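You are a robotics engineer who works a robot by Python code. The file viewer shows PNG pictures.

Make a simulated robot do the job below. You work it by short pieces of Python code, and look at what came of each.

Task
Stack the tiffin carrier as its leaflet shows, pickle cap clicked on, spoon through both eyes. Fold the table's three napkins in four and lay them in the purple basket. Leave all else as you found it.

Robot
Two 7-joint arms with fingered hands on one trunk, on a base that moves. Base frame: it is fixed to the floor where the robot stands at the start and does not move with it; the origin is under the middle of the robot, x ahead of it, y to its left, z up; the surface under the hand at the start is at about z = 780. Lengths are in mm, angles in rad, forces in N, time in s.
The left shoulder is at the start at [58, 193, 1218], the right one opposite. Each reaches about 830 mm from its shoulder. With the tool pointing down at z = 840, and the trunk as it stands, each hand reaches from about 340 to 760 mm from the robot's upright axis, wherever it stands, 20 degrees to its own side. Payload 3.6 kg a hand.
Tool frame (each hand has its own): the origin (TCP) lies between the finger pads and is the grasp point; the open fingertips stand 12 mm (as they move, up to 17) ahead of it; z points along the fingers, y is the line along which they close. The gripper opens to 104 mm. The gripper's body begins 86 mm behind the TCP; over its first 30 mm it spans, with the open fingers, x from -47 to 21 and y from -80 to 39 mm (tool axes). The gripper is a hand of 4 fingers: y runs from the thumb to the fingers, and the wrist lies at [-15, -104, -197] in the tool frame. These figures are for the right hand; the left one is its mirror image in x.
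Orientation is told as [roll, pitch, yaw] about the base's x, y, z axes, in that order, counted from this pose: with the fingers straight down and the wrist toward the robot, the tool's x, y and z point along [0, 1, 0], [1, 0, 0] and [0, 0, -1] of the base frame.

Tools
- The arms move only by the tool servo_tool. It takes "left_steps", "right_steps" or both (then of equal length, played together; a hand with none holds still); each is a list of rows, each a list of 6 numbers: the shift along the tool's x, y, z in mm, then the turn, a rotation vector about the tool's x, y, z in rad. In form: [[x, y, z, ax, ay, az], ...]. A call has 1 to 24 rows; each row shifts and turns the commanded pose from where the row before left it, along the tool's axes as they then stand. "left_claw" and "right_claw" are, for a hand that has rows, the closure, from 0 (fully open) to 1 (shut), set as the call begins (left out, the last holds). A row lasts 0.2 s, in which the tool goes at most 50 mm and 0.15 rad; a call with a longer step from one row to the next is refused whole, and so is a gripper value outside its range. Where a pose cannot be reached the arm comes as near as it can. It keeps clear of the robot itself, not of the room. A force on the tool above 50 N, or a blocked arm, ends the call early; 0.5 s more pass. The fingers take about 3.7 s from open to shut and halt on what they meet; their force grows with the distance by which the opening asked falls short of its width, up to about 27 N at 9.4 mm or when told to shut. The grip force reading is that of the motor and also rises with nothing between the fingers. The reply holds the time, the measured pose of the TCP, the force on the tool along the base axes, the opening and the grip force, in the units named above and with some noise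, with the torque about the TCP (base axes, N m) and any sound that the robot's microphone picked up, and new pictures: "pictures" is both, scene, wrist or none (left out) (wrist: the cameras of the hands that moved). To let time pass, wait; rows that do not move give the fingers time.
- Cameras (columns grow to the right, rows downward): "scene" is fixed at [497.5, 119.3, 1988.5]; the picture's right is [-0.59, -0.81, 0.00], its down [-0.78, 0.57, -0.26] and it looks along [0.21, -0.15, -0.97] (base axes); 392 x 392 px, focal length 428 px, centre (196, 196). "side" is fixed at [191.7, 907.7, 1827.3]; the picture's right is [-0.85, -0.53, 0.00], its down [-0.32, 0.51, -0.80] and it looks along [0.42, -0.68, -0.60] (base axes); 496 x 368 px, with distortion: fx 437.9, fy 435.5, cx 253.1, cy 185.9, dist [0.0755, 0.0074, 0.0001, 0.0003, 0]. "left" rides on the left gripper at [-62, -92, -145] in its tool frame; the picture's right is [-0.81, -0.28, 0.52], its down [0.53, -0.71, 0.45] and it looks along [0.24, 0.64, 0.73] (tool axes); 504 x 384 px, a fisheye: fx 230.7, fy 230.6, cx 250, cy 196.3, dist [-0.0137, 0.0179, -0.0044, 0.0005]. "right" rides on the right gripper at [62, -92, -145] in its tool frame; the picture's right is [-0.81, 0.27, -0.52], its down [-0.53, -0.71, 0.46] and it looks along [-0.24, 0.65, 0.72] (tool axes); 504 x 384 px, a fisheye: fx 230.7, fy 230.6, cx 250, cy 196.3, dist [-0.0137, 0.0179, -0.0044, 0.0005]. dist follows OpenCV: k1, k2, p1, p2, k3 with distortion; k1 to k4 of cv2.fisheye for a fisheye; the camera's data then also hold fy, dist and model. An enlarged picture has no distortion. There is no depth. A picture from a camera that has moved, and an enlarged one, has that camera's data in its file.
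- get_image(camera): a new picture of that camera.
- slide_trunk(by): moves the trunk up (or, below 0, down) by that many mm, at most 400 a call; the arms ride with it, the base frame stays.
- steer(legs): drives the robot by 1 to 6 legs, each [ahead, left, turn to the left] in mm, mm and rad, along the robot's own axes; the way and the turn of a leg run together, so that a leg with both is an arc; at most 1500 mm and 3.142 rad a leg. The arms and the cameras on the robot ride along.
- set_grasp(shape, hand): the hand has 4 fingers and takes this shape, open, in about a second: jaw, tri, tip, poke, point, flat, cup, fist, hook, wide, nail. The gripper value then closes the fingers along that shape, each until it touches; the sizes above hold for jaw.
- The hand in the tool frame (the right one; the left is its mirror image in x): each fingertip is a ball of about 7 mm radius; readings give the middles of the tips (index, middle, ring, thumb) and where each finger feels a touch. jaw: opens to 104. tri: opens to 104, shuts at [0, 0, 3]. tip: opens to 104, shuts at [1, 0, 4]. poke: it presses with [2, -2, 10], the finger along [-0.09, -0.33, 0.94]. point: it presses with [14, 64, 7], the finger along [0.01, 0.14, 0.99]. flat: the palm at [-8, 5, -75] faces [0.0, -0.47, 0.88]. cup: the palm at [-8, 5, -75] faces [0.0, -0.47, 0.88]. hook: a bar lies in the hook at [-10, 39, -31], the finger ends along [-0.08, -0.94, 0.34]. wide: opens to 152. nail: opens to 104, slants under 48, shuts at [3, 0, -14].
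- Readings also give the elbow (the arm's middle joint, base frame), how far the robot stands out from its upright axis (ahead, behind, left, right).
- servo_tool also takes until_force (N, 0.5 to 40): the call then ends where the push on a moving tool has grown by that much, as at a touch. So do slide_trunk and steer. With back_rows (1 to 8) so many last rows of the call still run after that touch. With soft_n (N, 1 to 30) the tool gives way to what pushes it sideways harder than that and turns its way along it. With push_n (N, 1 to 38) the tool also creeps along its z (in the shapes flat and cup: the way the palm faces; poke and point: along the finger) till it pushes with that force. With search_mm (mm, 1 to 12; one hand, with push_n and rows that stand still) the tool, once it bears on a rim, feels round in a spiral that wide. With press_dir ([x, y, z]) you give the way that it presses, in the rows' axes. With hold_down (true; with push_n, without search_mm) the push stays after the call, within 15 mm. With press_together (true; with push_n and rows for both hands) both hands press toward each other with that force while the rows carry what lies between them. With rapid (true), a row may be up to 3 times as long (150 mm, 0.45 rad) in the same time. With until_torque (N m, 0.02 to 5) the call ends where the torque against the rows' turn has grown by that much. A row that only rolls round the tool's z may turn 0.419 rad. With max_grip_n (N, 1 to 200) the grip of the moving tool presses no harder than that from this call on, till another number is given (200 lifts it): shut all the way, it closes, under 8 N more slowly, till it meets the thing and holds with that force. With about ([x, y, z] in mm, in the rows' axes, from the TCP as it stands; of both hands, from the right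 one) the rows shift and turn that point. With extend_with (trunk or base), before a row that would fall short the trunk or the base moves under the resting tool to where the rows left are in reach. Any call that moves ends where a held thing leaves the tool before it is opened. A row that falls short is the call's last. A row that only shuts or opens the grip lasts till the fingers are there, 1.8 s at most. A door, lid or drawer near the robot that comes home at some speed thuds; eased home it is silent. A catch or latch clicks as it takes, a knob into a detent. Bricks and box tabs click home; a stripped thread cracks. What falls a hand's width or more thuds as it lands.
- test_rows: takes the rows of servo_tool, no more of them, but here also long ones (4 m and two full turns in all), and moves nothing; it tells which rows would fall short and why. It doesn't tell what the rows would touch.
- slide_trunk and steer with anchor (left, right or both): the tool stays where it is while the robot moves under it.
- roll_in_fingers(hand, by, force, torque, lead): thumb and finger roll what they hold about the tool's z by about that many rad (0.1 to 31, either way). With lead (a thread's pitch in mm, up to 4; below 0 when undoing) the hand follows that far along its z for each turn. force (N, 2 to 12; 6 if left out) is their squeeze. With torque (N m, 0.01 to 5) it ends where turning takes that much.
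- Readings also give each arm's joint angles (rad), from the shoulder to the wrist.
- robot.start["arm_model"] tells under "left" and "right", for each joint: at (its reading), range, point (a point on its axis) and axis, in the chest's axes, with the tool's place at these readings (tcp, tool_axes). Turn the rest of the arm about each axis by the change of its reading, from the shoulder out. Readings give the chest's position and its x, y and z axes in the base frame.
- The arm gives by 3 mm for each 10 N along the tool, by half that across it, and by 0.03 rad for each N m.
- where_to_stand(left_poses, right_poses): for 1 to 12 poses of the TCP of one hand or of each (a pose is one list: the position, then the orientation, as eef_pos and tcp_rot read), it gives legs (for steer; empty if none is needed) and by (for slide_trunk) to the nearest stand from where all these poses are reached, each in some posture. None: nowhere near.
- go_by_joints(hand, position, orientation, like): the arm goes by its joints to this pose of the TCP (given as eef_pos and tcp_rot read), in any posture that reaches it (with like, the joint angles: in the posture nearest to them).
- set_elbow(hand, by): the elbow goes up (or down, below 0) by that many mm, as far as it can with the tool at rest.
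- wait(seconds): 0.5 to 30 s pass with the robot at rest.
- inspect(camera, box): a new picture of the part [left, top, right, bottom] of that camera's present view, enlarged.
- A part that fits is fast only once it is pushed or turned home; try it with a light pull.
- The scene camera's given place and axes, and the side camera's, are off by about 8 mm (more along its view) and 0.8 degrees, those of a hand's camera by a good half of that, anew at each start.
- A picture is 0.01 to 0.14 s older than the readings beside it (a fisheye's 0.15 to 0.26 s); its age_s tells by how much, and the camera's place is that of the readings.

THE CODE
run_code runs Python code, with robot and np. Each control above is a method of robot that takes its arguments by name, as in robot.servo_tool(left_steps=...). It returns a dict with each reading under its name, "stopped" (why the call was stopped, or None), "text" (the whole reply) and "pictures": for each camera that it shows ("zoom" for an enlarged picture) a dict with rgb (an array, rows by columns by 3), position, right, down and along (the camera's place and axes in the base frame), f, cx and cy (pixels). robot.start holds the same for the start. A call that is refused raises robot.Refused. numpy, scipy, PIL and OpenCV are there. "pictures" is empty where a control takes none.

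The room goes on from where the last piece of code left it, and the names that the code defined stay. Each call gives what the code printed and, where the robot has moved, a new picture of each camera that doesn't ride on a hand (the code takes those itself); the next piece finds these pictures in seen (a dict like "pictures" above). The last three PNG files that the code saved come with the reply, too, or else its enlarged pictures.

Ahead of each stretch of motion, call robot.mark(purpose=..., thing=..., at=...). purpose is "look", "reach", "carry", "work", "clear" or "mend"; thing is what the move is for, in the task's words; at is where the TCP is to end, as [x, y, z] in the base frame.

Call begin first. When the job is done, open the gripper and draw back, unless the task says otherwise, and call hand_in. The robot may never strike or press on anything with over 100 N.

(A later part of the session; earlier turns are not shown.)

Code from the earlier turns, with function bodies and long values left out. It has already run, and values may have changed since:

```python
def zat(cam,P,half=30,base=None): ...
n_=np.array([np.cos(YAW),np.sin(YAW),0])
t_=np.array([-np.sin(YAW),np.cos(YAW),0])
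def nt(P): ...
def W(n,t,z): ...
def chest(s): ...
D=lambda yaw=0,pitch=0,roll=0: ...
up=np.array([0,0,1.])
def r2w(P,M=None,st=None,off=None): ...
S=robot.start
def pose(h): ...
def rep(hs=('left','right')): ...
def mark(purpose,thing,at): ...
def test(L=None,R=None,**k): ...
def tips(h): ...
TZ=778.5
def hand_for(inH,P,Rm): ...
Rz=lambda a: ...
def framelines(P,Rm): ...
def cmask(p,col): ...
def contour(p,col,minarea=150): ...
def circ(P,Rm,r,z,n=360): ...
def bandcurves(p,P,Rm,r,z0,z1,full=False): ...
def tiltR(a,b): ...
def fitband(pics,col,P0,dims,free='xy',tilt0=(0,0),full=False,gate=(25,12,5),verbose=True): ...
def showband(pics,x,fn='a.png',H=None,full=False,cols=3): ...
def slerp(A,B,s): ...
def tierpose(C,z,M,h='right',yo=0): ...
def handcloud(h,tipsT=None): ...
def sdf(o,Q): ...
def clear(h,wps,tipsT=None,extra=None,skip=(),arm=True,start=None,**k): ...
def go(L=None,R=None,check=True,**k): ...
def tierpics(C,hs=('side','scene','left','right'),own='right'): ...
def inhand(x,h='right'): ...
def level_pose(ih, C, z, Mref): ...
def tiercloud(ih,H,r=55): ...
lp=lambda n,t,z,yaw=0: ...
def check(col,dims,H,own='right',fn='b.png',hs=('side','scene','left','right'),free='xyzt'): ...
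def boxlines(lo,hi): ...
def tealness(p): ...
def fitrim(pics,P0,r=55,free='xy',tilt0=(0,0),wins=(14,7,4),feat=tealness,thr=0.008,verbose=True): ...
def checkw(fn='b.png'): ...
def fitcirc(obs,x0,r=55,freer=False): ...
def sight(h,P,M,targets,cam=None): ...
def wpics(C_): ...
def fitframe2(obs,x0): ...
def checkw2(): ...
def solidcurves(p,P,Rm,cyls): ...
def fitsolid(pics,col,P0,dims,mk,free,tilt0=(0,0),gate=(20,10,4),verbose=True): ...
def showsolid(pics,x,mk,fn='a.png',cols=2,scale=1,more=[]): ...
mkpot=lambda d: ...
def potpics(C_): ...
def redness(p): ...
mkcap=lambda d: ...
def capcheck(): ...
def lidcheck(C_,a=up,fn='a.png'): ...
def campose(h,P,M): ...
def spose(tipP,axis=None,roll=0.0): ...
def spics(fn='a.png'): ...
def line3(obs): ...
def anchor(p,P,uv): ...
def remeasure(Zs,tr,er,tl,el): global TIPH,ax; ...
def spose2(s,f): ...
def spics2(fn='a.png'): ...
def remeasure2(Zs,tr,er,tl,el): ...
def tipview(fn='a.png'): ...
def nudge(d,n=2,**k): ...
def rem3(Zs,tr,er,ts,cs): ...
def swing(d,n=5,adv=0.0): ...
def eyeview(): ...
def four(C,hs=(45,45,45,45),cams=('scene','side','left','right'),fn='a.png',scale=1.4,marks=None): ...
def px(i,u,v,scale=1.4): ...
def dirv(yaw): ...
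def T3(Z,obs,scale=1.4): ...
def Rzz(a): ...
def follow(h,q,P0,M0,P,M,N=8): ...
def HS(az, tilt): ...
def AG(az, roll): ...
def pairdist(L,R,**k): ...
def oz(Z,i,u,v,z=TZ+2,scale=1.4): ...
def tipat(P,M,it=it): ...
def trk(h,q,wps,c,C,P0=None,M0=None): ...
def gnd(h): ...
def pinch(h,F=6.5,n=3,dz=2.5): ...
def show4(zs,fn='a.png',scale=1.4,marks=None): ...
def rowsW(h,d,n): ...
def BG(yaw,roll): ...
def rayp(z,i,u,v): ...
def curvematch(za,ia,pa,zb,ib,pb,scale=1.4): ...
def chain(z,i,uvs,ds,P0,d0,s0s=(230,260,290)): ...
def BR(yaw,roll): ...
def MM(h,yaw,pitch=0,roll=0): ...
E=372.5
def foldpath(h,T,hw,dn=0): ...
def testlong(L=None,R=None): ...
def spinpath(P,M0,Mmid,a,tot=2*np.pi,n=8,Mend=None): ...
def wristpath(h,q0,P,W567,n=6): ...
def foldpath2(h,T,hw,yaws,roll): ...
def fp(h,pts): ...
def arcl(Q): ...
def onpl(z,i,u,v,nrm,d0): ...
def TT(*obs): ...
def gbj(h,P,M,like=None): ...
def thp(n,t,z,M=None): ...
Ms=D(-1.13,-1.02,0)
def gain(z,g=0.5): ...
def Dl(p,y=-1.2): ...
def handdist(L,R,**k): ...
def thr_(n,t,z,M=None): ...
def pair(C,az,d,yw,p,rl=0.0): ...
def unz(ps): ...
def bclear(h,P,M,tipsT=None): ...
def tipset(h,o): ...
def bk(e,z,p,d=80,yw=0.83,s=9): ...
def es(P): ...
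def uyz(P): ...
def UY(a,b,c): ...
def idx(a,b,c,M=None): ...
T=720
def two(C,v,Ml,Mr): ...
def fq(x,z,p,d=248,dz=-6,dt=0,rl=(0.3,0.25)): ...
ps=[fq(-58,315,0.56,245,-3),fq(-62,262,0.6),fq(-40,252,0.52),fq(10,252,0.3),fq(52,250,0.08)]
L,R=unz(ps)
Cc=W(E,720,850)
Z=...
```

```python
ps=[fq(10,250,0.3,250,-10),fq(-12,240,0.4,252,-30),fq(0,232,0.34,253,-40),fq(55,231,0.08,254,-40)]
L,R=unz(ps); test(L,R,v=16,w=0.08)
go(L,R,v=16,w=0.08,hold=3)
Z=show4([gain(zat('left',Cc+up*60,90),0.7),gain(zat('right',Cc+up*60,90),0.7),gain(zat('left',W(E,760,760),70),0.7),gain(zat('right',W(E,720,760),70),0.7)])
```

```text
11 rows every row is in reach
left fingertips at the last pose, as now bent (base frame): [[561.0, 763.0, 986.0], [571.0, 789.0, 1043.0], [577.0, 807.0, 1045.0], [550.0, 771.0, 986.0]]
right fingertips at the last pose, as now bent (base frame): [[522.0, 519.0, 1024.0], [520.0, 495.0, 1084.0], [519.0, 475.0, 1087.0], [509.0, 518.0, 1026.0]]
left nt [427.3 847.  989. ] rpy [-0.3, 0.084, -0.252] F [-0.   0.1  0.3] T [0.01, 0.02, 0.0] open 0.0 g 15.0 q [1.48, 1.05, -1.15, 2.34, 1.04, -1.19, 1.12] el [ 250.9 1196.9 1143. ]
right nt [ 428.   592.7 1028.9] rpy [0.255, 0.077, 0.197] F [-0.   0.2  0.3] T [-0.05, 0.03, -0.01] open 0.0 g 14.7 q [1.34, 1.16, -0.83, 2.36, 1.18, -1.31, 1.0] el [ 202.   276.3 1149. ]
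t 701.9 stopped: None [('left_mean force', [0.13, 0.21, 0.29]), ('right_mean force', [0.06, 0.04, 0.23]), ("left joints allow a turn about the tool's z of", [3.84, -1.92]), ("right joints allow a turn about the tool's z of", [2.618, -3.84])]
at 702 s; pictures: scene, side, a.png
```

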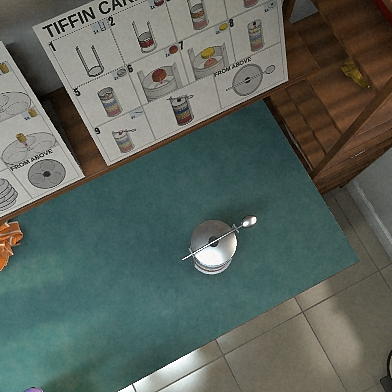

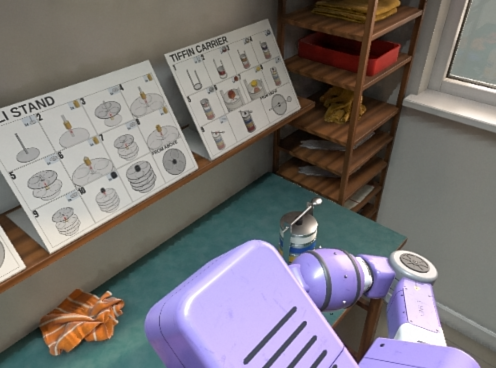

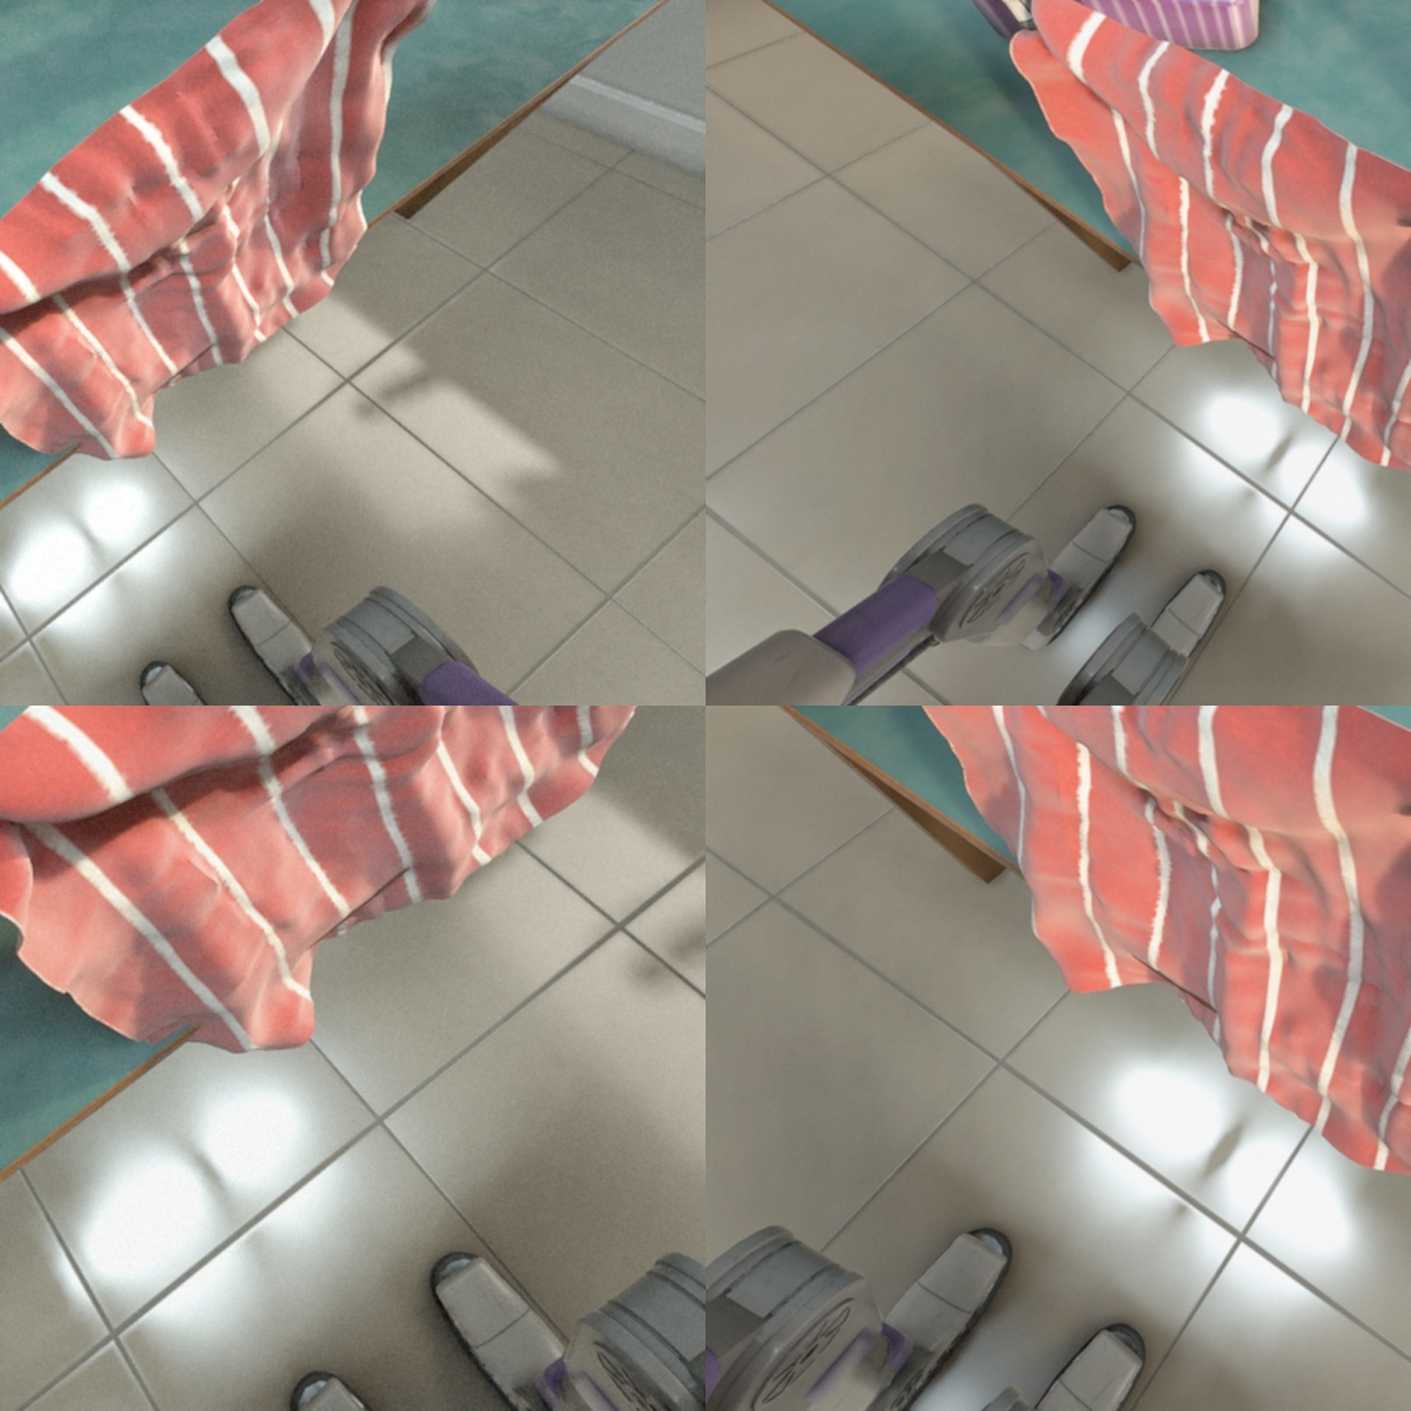

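```python
for a,b in [((250,1048),(1035,920)),((310,1000),(1116,988)),((342,935),(1153,980)),((415,900),(1217,1040)),((487,862),(1262,1092)),((537,825),(1320,1135)),((595,770),(1380,1170))]: T3(Z,{2:a,3:b})
Z=show4([gain(zat('left',W(E,830,770),28),0.7),gain(zat('right',W(E,580,770),35),0.7),gain(zat('left',pose('right')[0]-up*30,40),0.7),gain(zat('right',pose('right')[0]-up*20,70),0.7)])
```

```text
[353.  789.  765.9] [2.1, 2.1]
[352.3 742.8 721.6] [0.0, 0.0]
[363.9 719.5 759.2] [0.1, 0.1]
[358.3 673.6 740.8] [0.6, 0.6]
[351.2 635.6 745.9] [0.3, 0.3]
[350.7 596.  734.3] [0.3, 0.3]
[353.3 558.6 745.7] [0.7, 0.7]
at 702 s; pictures: a.png
```

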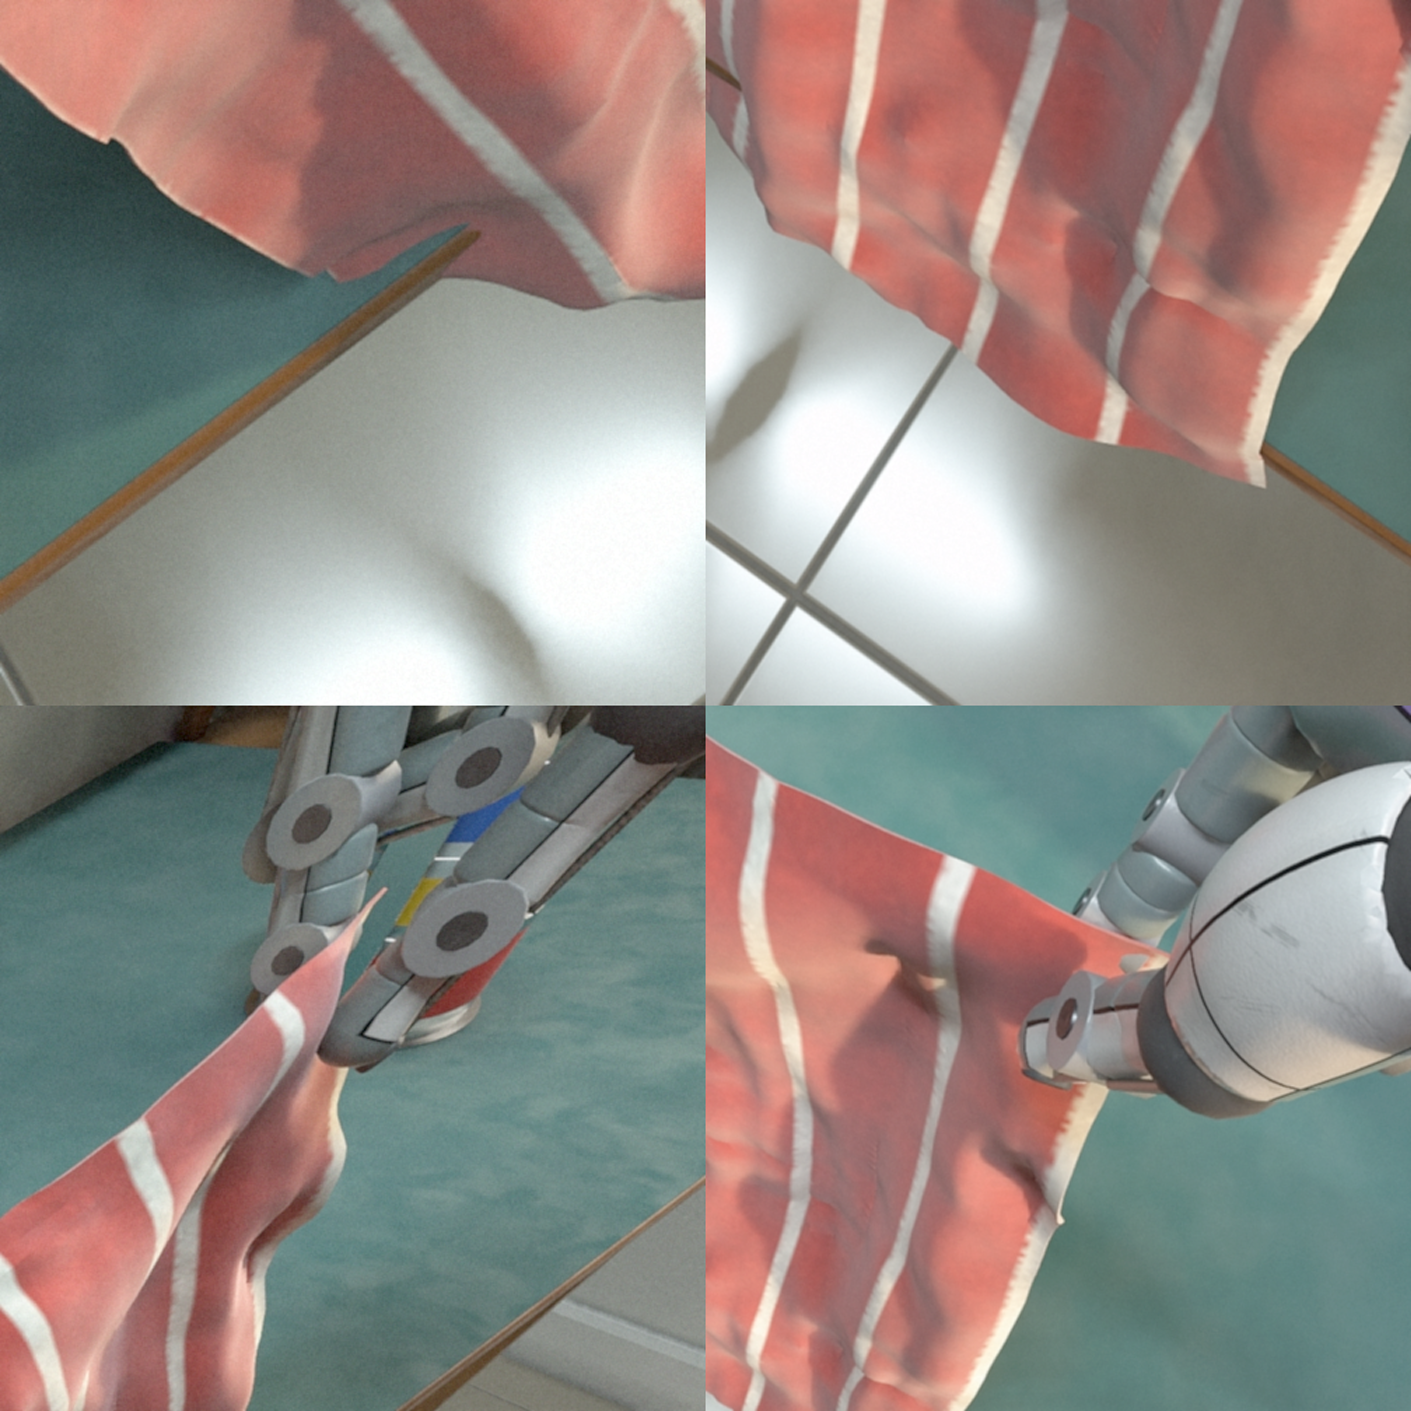

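```python
ps1=[fq(0,234,0.35,254,-38),fq(-38,248,0.52,254,-30),fq(-30,320,0.48,255,-16),fq(120,338,0.1,256,-12),fq(275,318,-0.05,256,-12)]
ps2=[fq(278,288,-0.05,256,-12),fq(200,222,-0.2,256,-8),fq(110,135,-0.4,256,-4),fq(40,62,-0.6,256,0,rl=(0.2,0.2)),fq(-4,24,-0.75,256,0,rl=(0.15,0.15))]
L,R=unz(ps1+ps2); testlong(L,R); clear('left',L); clear('right',R)
mark('mend','red napkin',L[-1][0])
go(*unz(ps1),v=32,w=0.1,hold=2,show=False)
go(*unz(ps2),v=24,w=0.08)
Cc=W(500,720,780)
Z=show4([gain(zat('left',Cc,110),0.7),gain(zat('right',Cc,110),0.7),gain(zat('left',pose('left')[0],60),0.7),gain(zat('right',pose('left')[0],40),0.7)])
```

```text
every row is in reach
left 26 rows; clearances {'table': (8, 25, 24)} max q4 2.36 ikerr 0.0
right 26 rows; clearances {'table': (8, 25, 24)} max q4 2.37 ikerr 0.0
left nt [368.5 846.8 802.8] rpy [-0.159, -0.749, -0.243] F [ 0.   1.  -0.2] T [-0.08, -0.03, -0.17] open 0.0 g 15.2 q [0.05, 0.78, -0.73, 2.05, -1.51, -0.53, 2.03] el [  23.8 1147.4  989. ]
right nt [368.9 593.1 803.6] rpy [0.15, -0.747, 0.197] F [ 0.4 -0.1  0.5] T [-0.02, 0.09, 0.02] open 0.0 g 14.9 q [-0.29, 0.23, -0.0, 2.05, -1.15, 0.21, 1.4] el [-95.  488.3 967. ]
t 711.2 stopped: None [("left joints allow a turn about the tool's z of", [4.887, -1.047]), ("right joints allow a turn about the tool's z of", [0.698, -4.712])]
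at 711 s; pictures: scene, side, a.png
```

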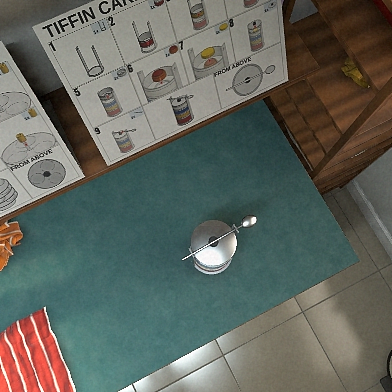

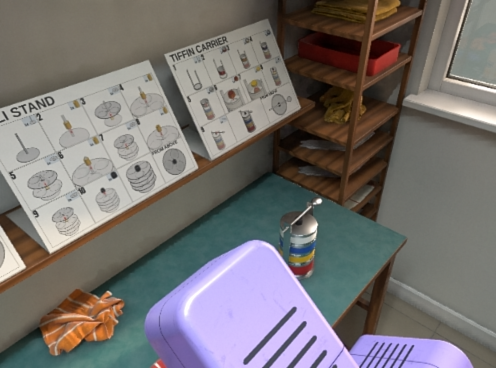

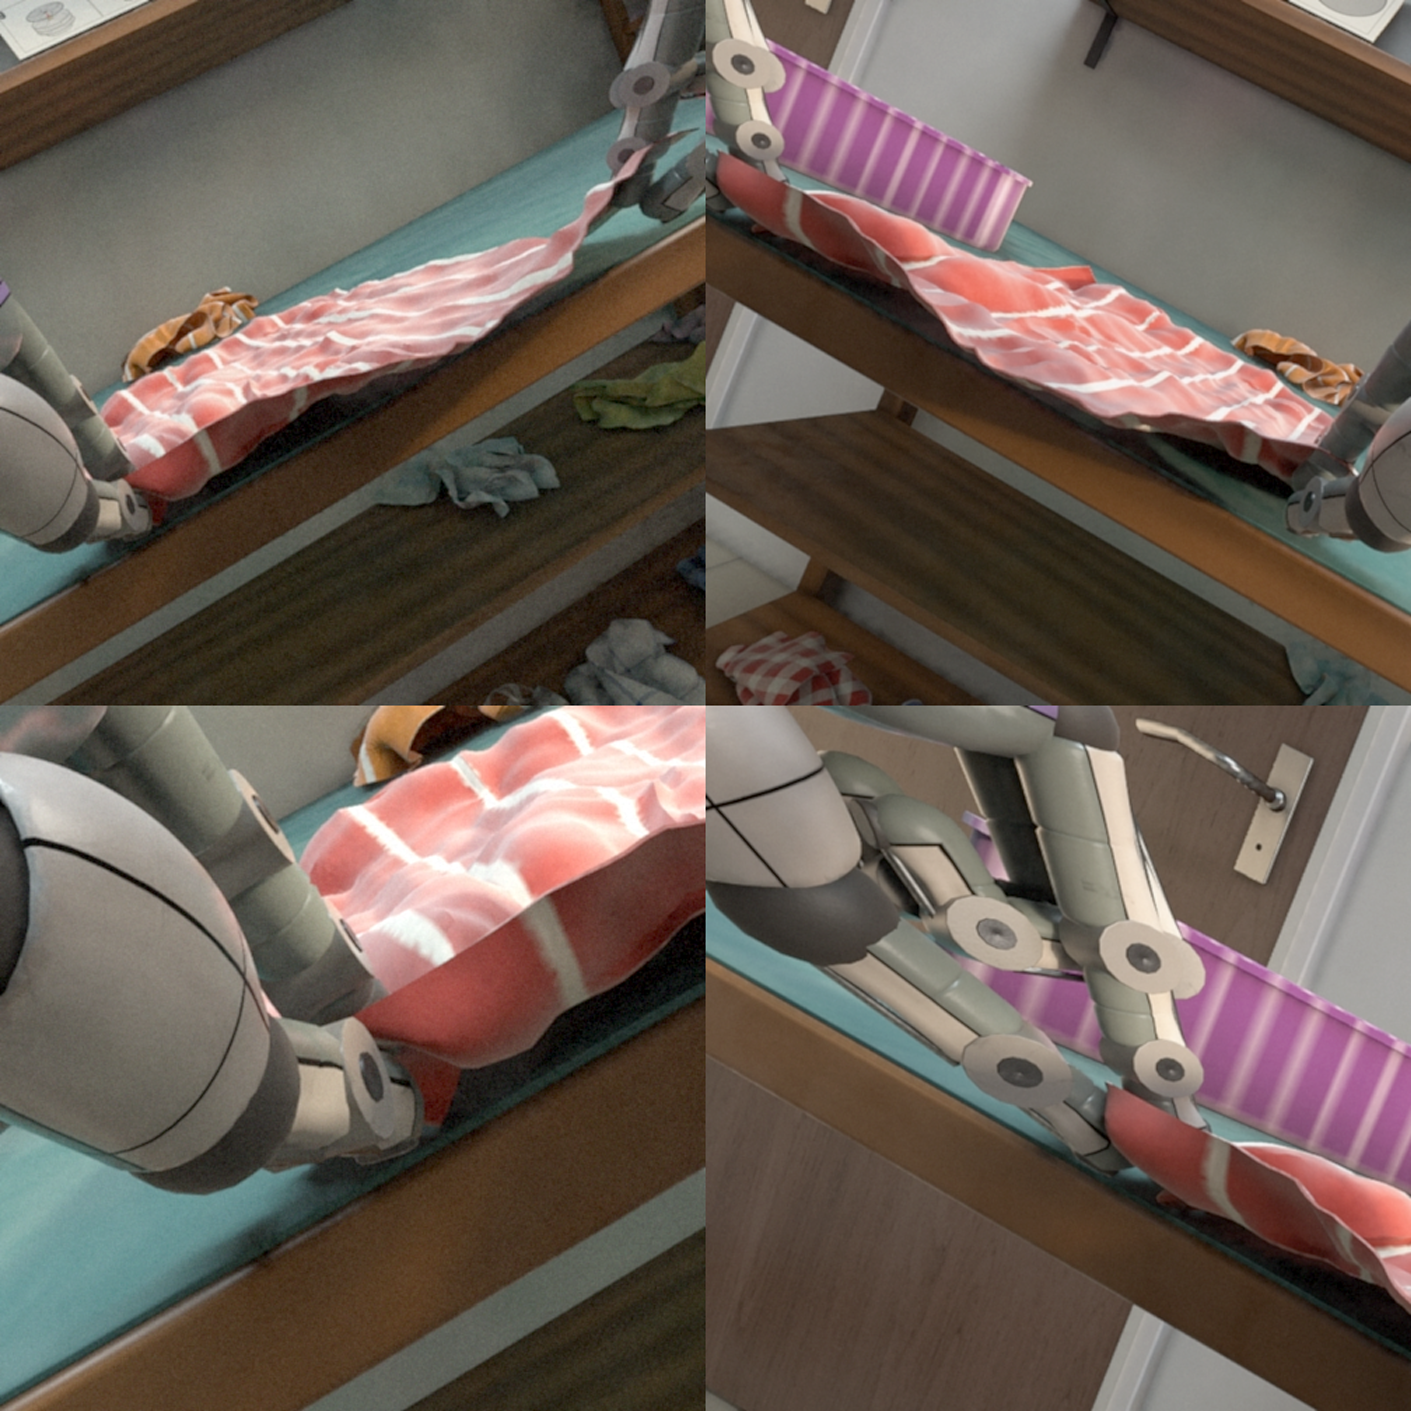

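```python
a,b=fq(-24,17,-0.85,256,0,rl=(0.1,0.15)); b=(b[0]+up*4+n_*4,b[1])
go([a],[b],v=10,w=0.06,show=False)
go([(a[0]-n_*1,a[1])],lc=1-30/104,N=6,show=False)
Lw=[(a[0]-a[1][:,2]*25+t_*6,a[1]),(W(322,895,800),D(-0.6,-0.95,0)),(W(345,935,790),Ms)]
clear('left',Lw)
go(Lw,lc=1-56/104,v=16,w=0.1)
Pb=W(350,865,775)
Z=show4([gain(zat('left',Pb,60),0.7),gain(zat('right',Pb,25),0.7),gain(zat('left',W(450,760,785),110),0.7),gain(zat('right',W(450,800,785),60),0.7)])
```

```text
left 10 rows; clearances {'table': (21, 9, 24)} max q4 2.02 ikerr 12.2
Traceback (most recent call last):
  File "code352", line 6, in <module>
    go(Lw,lc=1-56/104,v=16,w=0.1)
    ~~^^^^^^^^^^^^^^^^^^^^^^^^^^^
  File "code27", line 44, in go
    if 'every row is in reach' not in tx: raise RuntimeError(tx)
                                          ^^^^^^^^^^^^^^^^^^^^^^
RuntimeError: left hand would fall short: row 11, 12 (row 11: joint 3, 7 at its end (1 is at the shoulder); short by 4.0 mm and 0.035 rad; another posture of the arm reaches the last pose; with extend_with the robot looks for a place from which the rows are in reach)
left fingertips at the last pose, as now bent (base frame): [[497.0, 854.0, 808.0], [489.0, 911.0, 811.0], [503.0, 924.0, 813.0], [490.0, 878.0, 769.0]]
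at 715 s; pictures: scene, side
```

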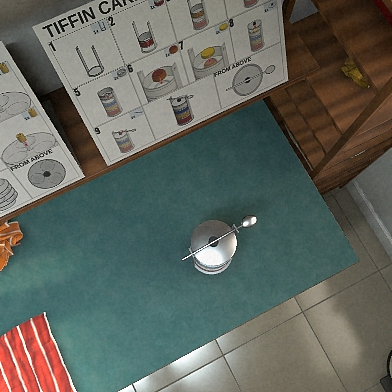

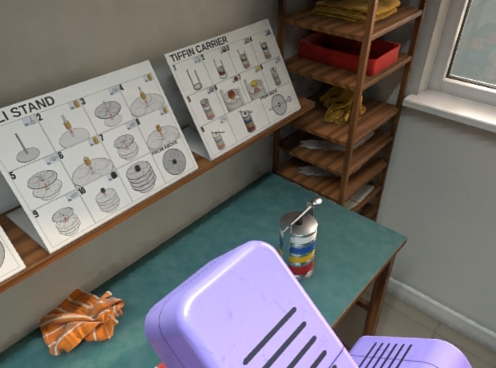

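```python
rep()
Pb=W(350,850,785)
Z=show4([gain(zat('left',Pb,60),0.7),gain(zat('right',Pb,25),0.7)])
```

```text
left nt [347.5 847.9 794.8] rpy [-0.106, -0.848, -0.241] F [-0.4  1.1 -0.2] T [-0.07, -0.05, -0.15] open 32.0 g 0.0 q [0.01, 0.75, -0.8, 1.97, -1.8, -0.69, 2.21] el [  12.8 1139.7  986. ]
right nt [352.4 592.7 799.9] rpy [0.148, -0.848, 0.198] F [ 0.2 -0.1  0.3] T [-0.01, 0.06, -0.01] open 0.0 g 15.1 q [-0.32, 0.03, 0.13, 1.98, -0.98, 0.48, 1.11] el [-105.7  545.3  965. ]
t 714.5 stopped: None [("left joints allow a turn about the tool's z of", [4.538, -0.873])]
at 715 s; pictures: a.png
```

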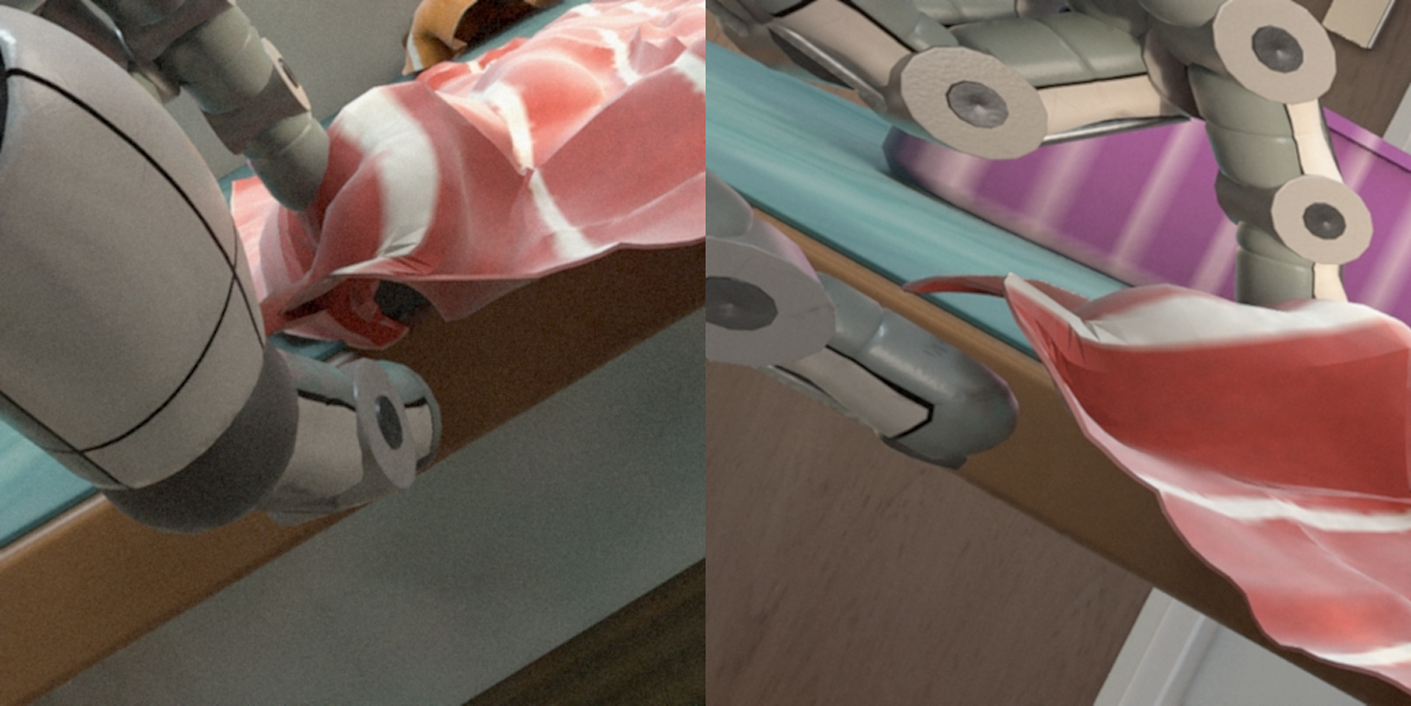

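```python
P,M=pose('left')
c_,C_=r2w(*chest(S))
for Mx in [D(-0.7,-0.8,0),D(-0.9,-0.8,0),D(-0.9,-0.95,0),Ms]:
    Lw=[(P-M[:,2]*22+t_*4,M),(W(328,900,805),slerp(M,Mx,0.6)),(W(340,925,800),Mx),(W(352,880,790),Mx)]
    testlong(Lw); 
print(robot.start['arm_model']['left']['range'] if 'range' in robot.start['arm_model']['left'] else [j['range'] for j in robot.start['arm_model']['left']['joints']])
```

```text
every row is in reach
every row is in reach
every row is in reach
left hand would fall short: row 3 (row 3: joint 3, 7 at its end (1 is at the shoulder); short by 5.0 mm and 0.052 rad; another posture of the arm reaches the last pose; with extend_with the robot looks for a place from which the rows are in reach)
[[-1.15192, 2.96706], [-0.40143, 2.56563], [-2.56563, 2.56563], [0.03491, 2.51327], [-2.86234, 2.86234], [-2.00713, 2.00713], [-3.00197, 3.00197]]
at 715 s; pictures: scene, side
```

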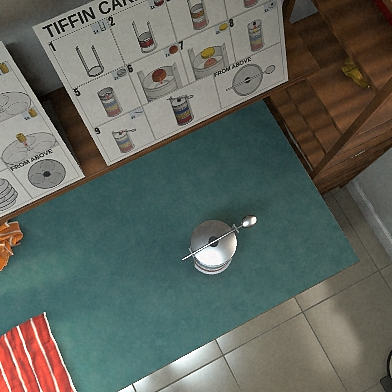

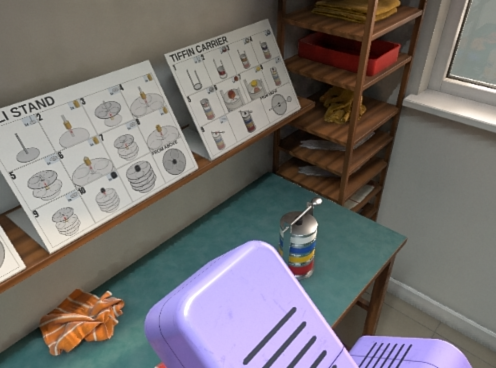

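```python
Mx=D(-0.55,-0.8,0)
go([(P-M[:,2]*22+t_*4,M),(W(326,900,808),Mx)],lc=1-40/104,v=16,w=0.1)
Z=show4([gain(zat('left',Pb+t_*10,50),0.7),gain(zat('right',Pb+t_*10,22),0.7),gain(zat('left',W(450,780,785),100),0.7),gain(zat('right',W(450,800,785),60),0.7)])
```

```text
left nt [325.6 900.3 808.7] rpy [0.009, -0.798, -0.559] F [-0.1  1.1 -0.1] T [-0.07, -0.03, -0.16] open 39.0 g 0.0 q [0.02, 1.1, -0.82, 2.04, -1.95, -0.65, 2.48] el [  45.8 1209.4 1060. ]
t 716.2 stopped: None [("left joints allow a turn about the tool's z of", [1.047, -2.967])]
at 716 s; pictures: scene, side, a.png
```

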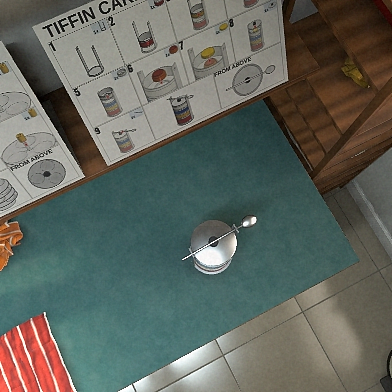

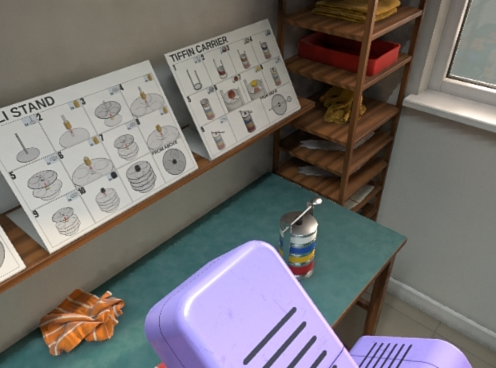

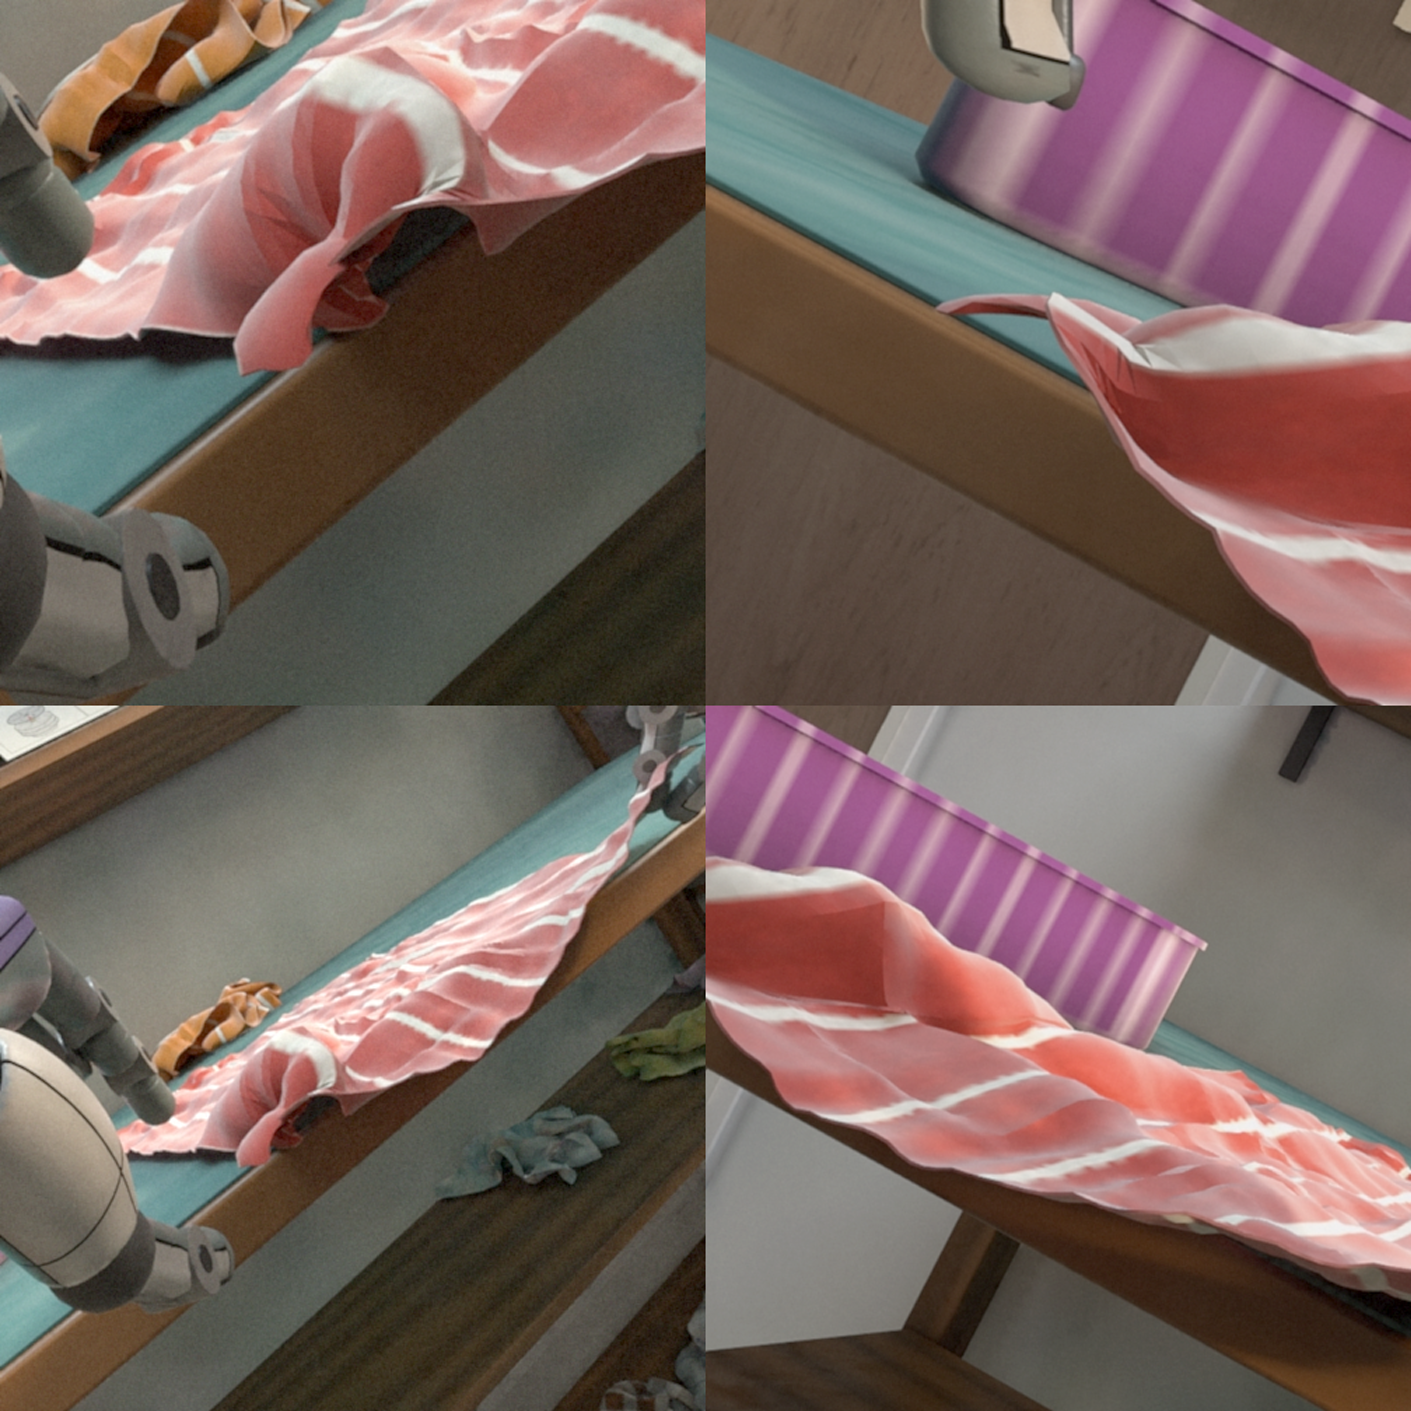

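```python
T3(Z,{0:(400,207),1:(1052,296)})
for a in [(240,372),(235,345),(310,365),(260,295),(325,245),(315,305),(345,265)]:
    print(a); _=curvematch(Z[0],0,[a],Z[1],1,[(938,312),(960,298),(1000,295),(1045,300),(1090,320)]); _=curvematch(Z[0],0,[a],Z[1],1,[(938,312),(970,314),(1010,314),(1048,318)])
for a in [(140,332),(235,337),(388,308),(320,330),(0,342)]: print(a,nt(oz(Z,0,*a,782)))
print(nt(Z[0]['position']),nt(Z[1]['position']))
```

```text
[330.8 847.4 797.3] [0.6, 0.6]
(240, 372)
(240, 372) -> (994, 295) [345. 877. 790.] 0.0
(240, 372) -> (1030, 316) [349. 876. 789.] 0.0
(235, 345)
(235, 345) -> (1071, 312) [351. 873. 792.] 0.0
(235, 345) -> (1047, 318) [350. 874. 791.] 1.3
(310, 365)
(310, 365) -> (943, 309) [337. 870. 787.] 0.0
(310, 365) -> (948, 313) [337. 870. 786.] 0.0
(260, 295)
(260, 295) -> (1078, 314) [348. 867. 794.] 1.8
(260, 295) -> (1048, 318) [346. 867. 794.] 3.1
(325, 245)
(325, 245) -> (1082, 317) [341. 856. 796.] 1.8
(325, 245) -> (1047, 318) [339. 857. 795.] 3.1
(315, 305)
(315, 305) -> (1012, 296) [338. 864. 792.] 0.0
(315, 305) -> (1047, 318) [342. 863. 791.] 0.1
(345, 265)
(345, 265) -> (1051, 303) [337. 857. 795.] 0.0
(345, 265) -> (1045, 318) [338. 857. 793.] 1.1
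(140, 332) [450.1 858.9 782. ]
(235, 337) [394.4 859.  782. ]
(388, 308) [349. 850. 782.]
(320, 330) [363.2 856.1 782. ]
(0, 342) [559.8 866.6 782. ]
[139.  939.2 846.3] [162.1 603.2 831.6]
at 716 s; pictures: none, as the robot has not moved
```

```python
Mx=D(-0.35,-0.82,0)
Pn=W(344,861,790)-Mx[:,2]*4.5
Lw=[(Pn+t_*32,Mx),(Pn,Mx)]
clear('left',Lw,tipsT=tipset('left',28),v=10)
mark('reach','red napkin',Pn)
go(Lw,lc=1-28/104,v=10,w=0.08,show=False)
Za=[gain(zat('left',Pn,45),0.7),gain(zat('right',Pn,18),0.7)]
go([(Pn,Mx)],lc=1.0,N=7,max_grip_n=15); print(S['left_fingertips'])
Z=show4(Za+[gain(zat('left',Pn,45),0.7),gain(zat('right',Pn,18),0.7)])
```

```text
left 7 rows; clearances {'table': (21, 6, 0)} max q4 2.03 ikerr 0.0
left nt [341.4 862.2 792.7] rpy [-0.005, -0.82, -0.351] F [-0.4  1.1 -0.5] T [-0.1, -0.07, -0.16] open 0.0 g 14.8 q [-0.0, 0.81, -0.79, 2.0, -1.78, -0.67, 2.16] el [  13.6 1155.   999. ]
t 721.8 stopped: None [("left joints allow a turn about the tool's z of", [4.538, -1.047])]
[[-1.6, 1.1, 2.6], [8.7, -3.0, -55.3], [25.4, -5.4, -61.7], [4.8, -3.5, 2.6]]
at 722 s; pictures: scene, side, a.png
```

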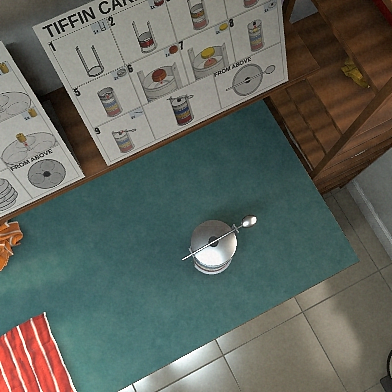

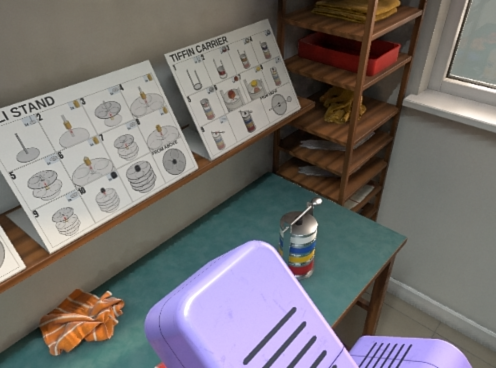

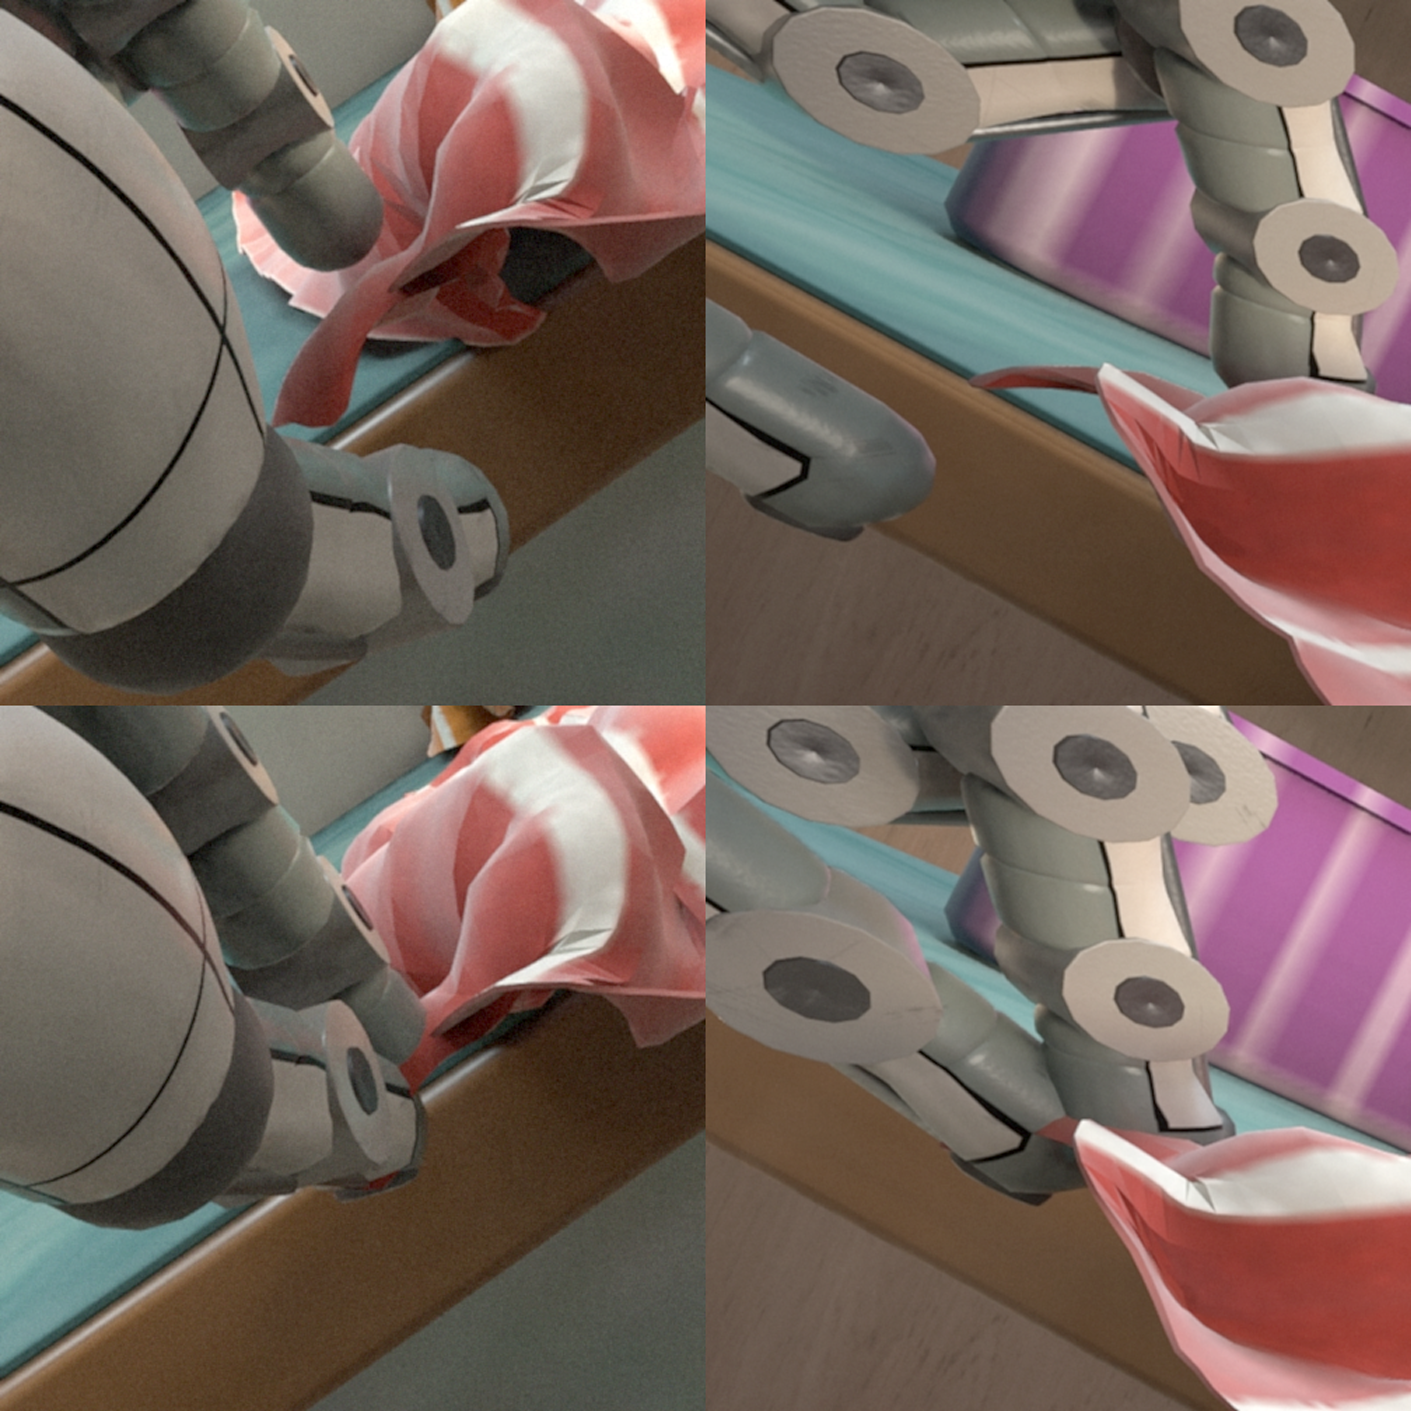

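```python
mark('work','red napkin',W(326,878,800))
go([(W(326,878,800),Mx)],v=6,hold=2); print(S['left_fingertips'])
Pn=pose('left')[0]
Z=show4([gain(zat('left',Pn,55),0.7),gain(zat('right',Pn-t_*15,24),0.7)])
```

```text
left nt [325.4 877.9 800.2] rpy [0.007, -0.822, -0.351] F [-0.1  1.  -0.3] T [-0.08, -0.05, -0.15] open 0.0 g 2.7 q [-0.06, 0.87, -0.78, 2.04, -1.8, -0.72, 2.18] el [   7.4 1169.2 1016. ]
t 723.8 stopped: None [('left_mean force', [0.06, 1.03, -0.28]), ('right_mean force', [0.12, 0.01, 0.28]), ("left joints allow a turn about the tool's z of", [4.363, -1.047])]
[[-3.1, 1.3, 3.7], [8.5, -4.1, -49.1], [24.8, -6.6, -56.0], [2.7, -8.5, 3.5]]
at 724 s; pictures: scene, side, a.png
```

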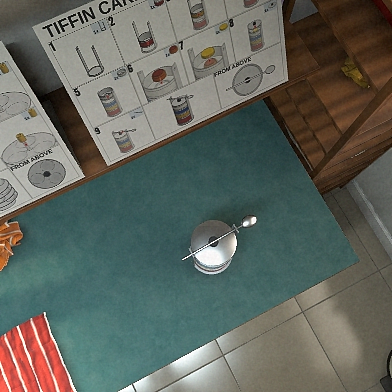

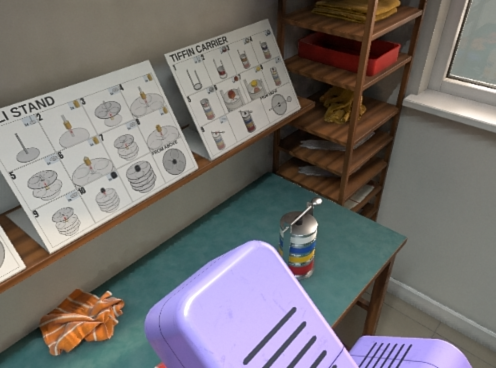

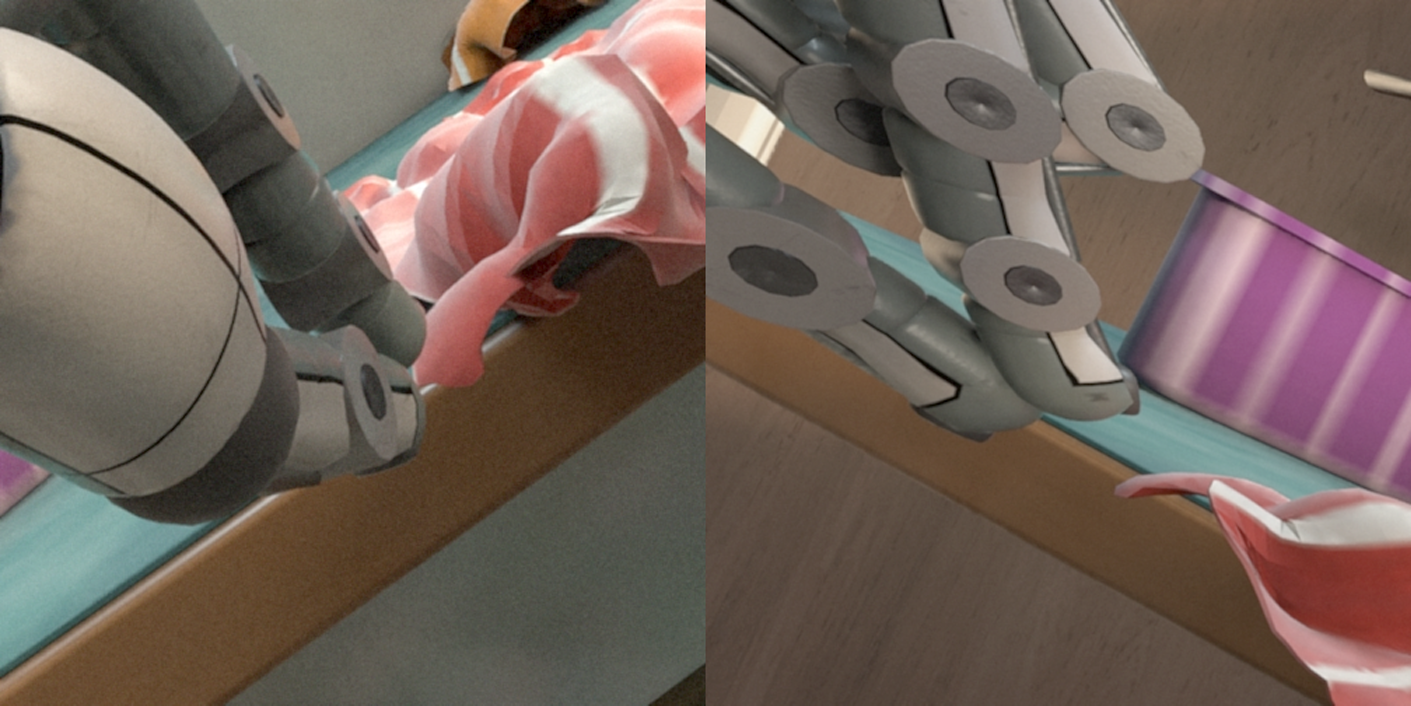

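```python
Zt=[gain(zat('left',W(350,848,795),45),0.7),gain(zat('right',W(350,848,795),16),0.7)]
Pc=W(351,847,797)
show4(Zt,marks=[Pc,W(331,847,797)]);
```

```text
at 726 s; pictures: a.png
```

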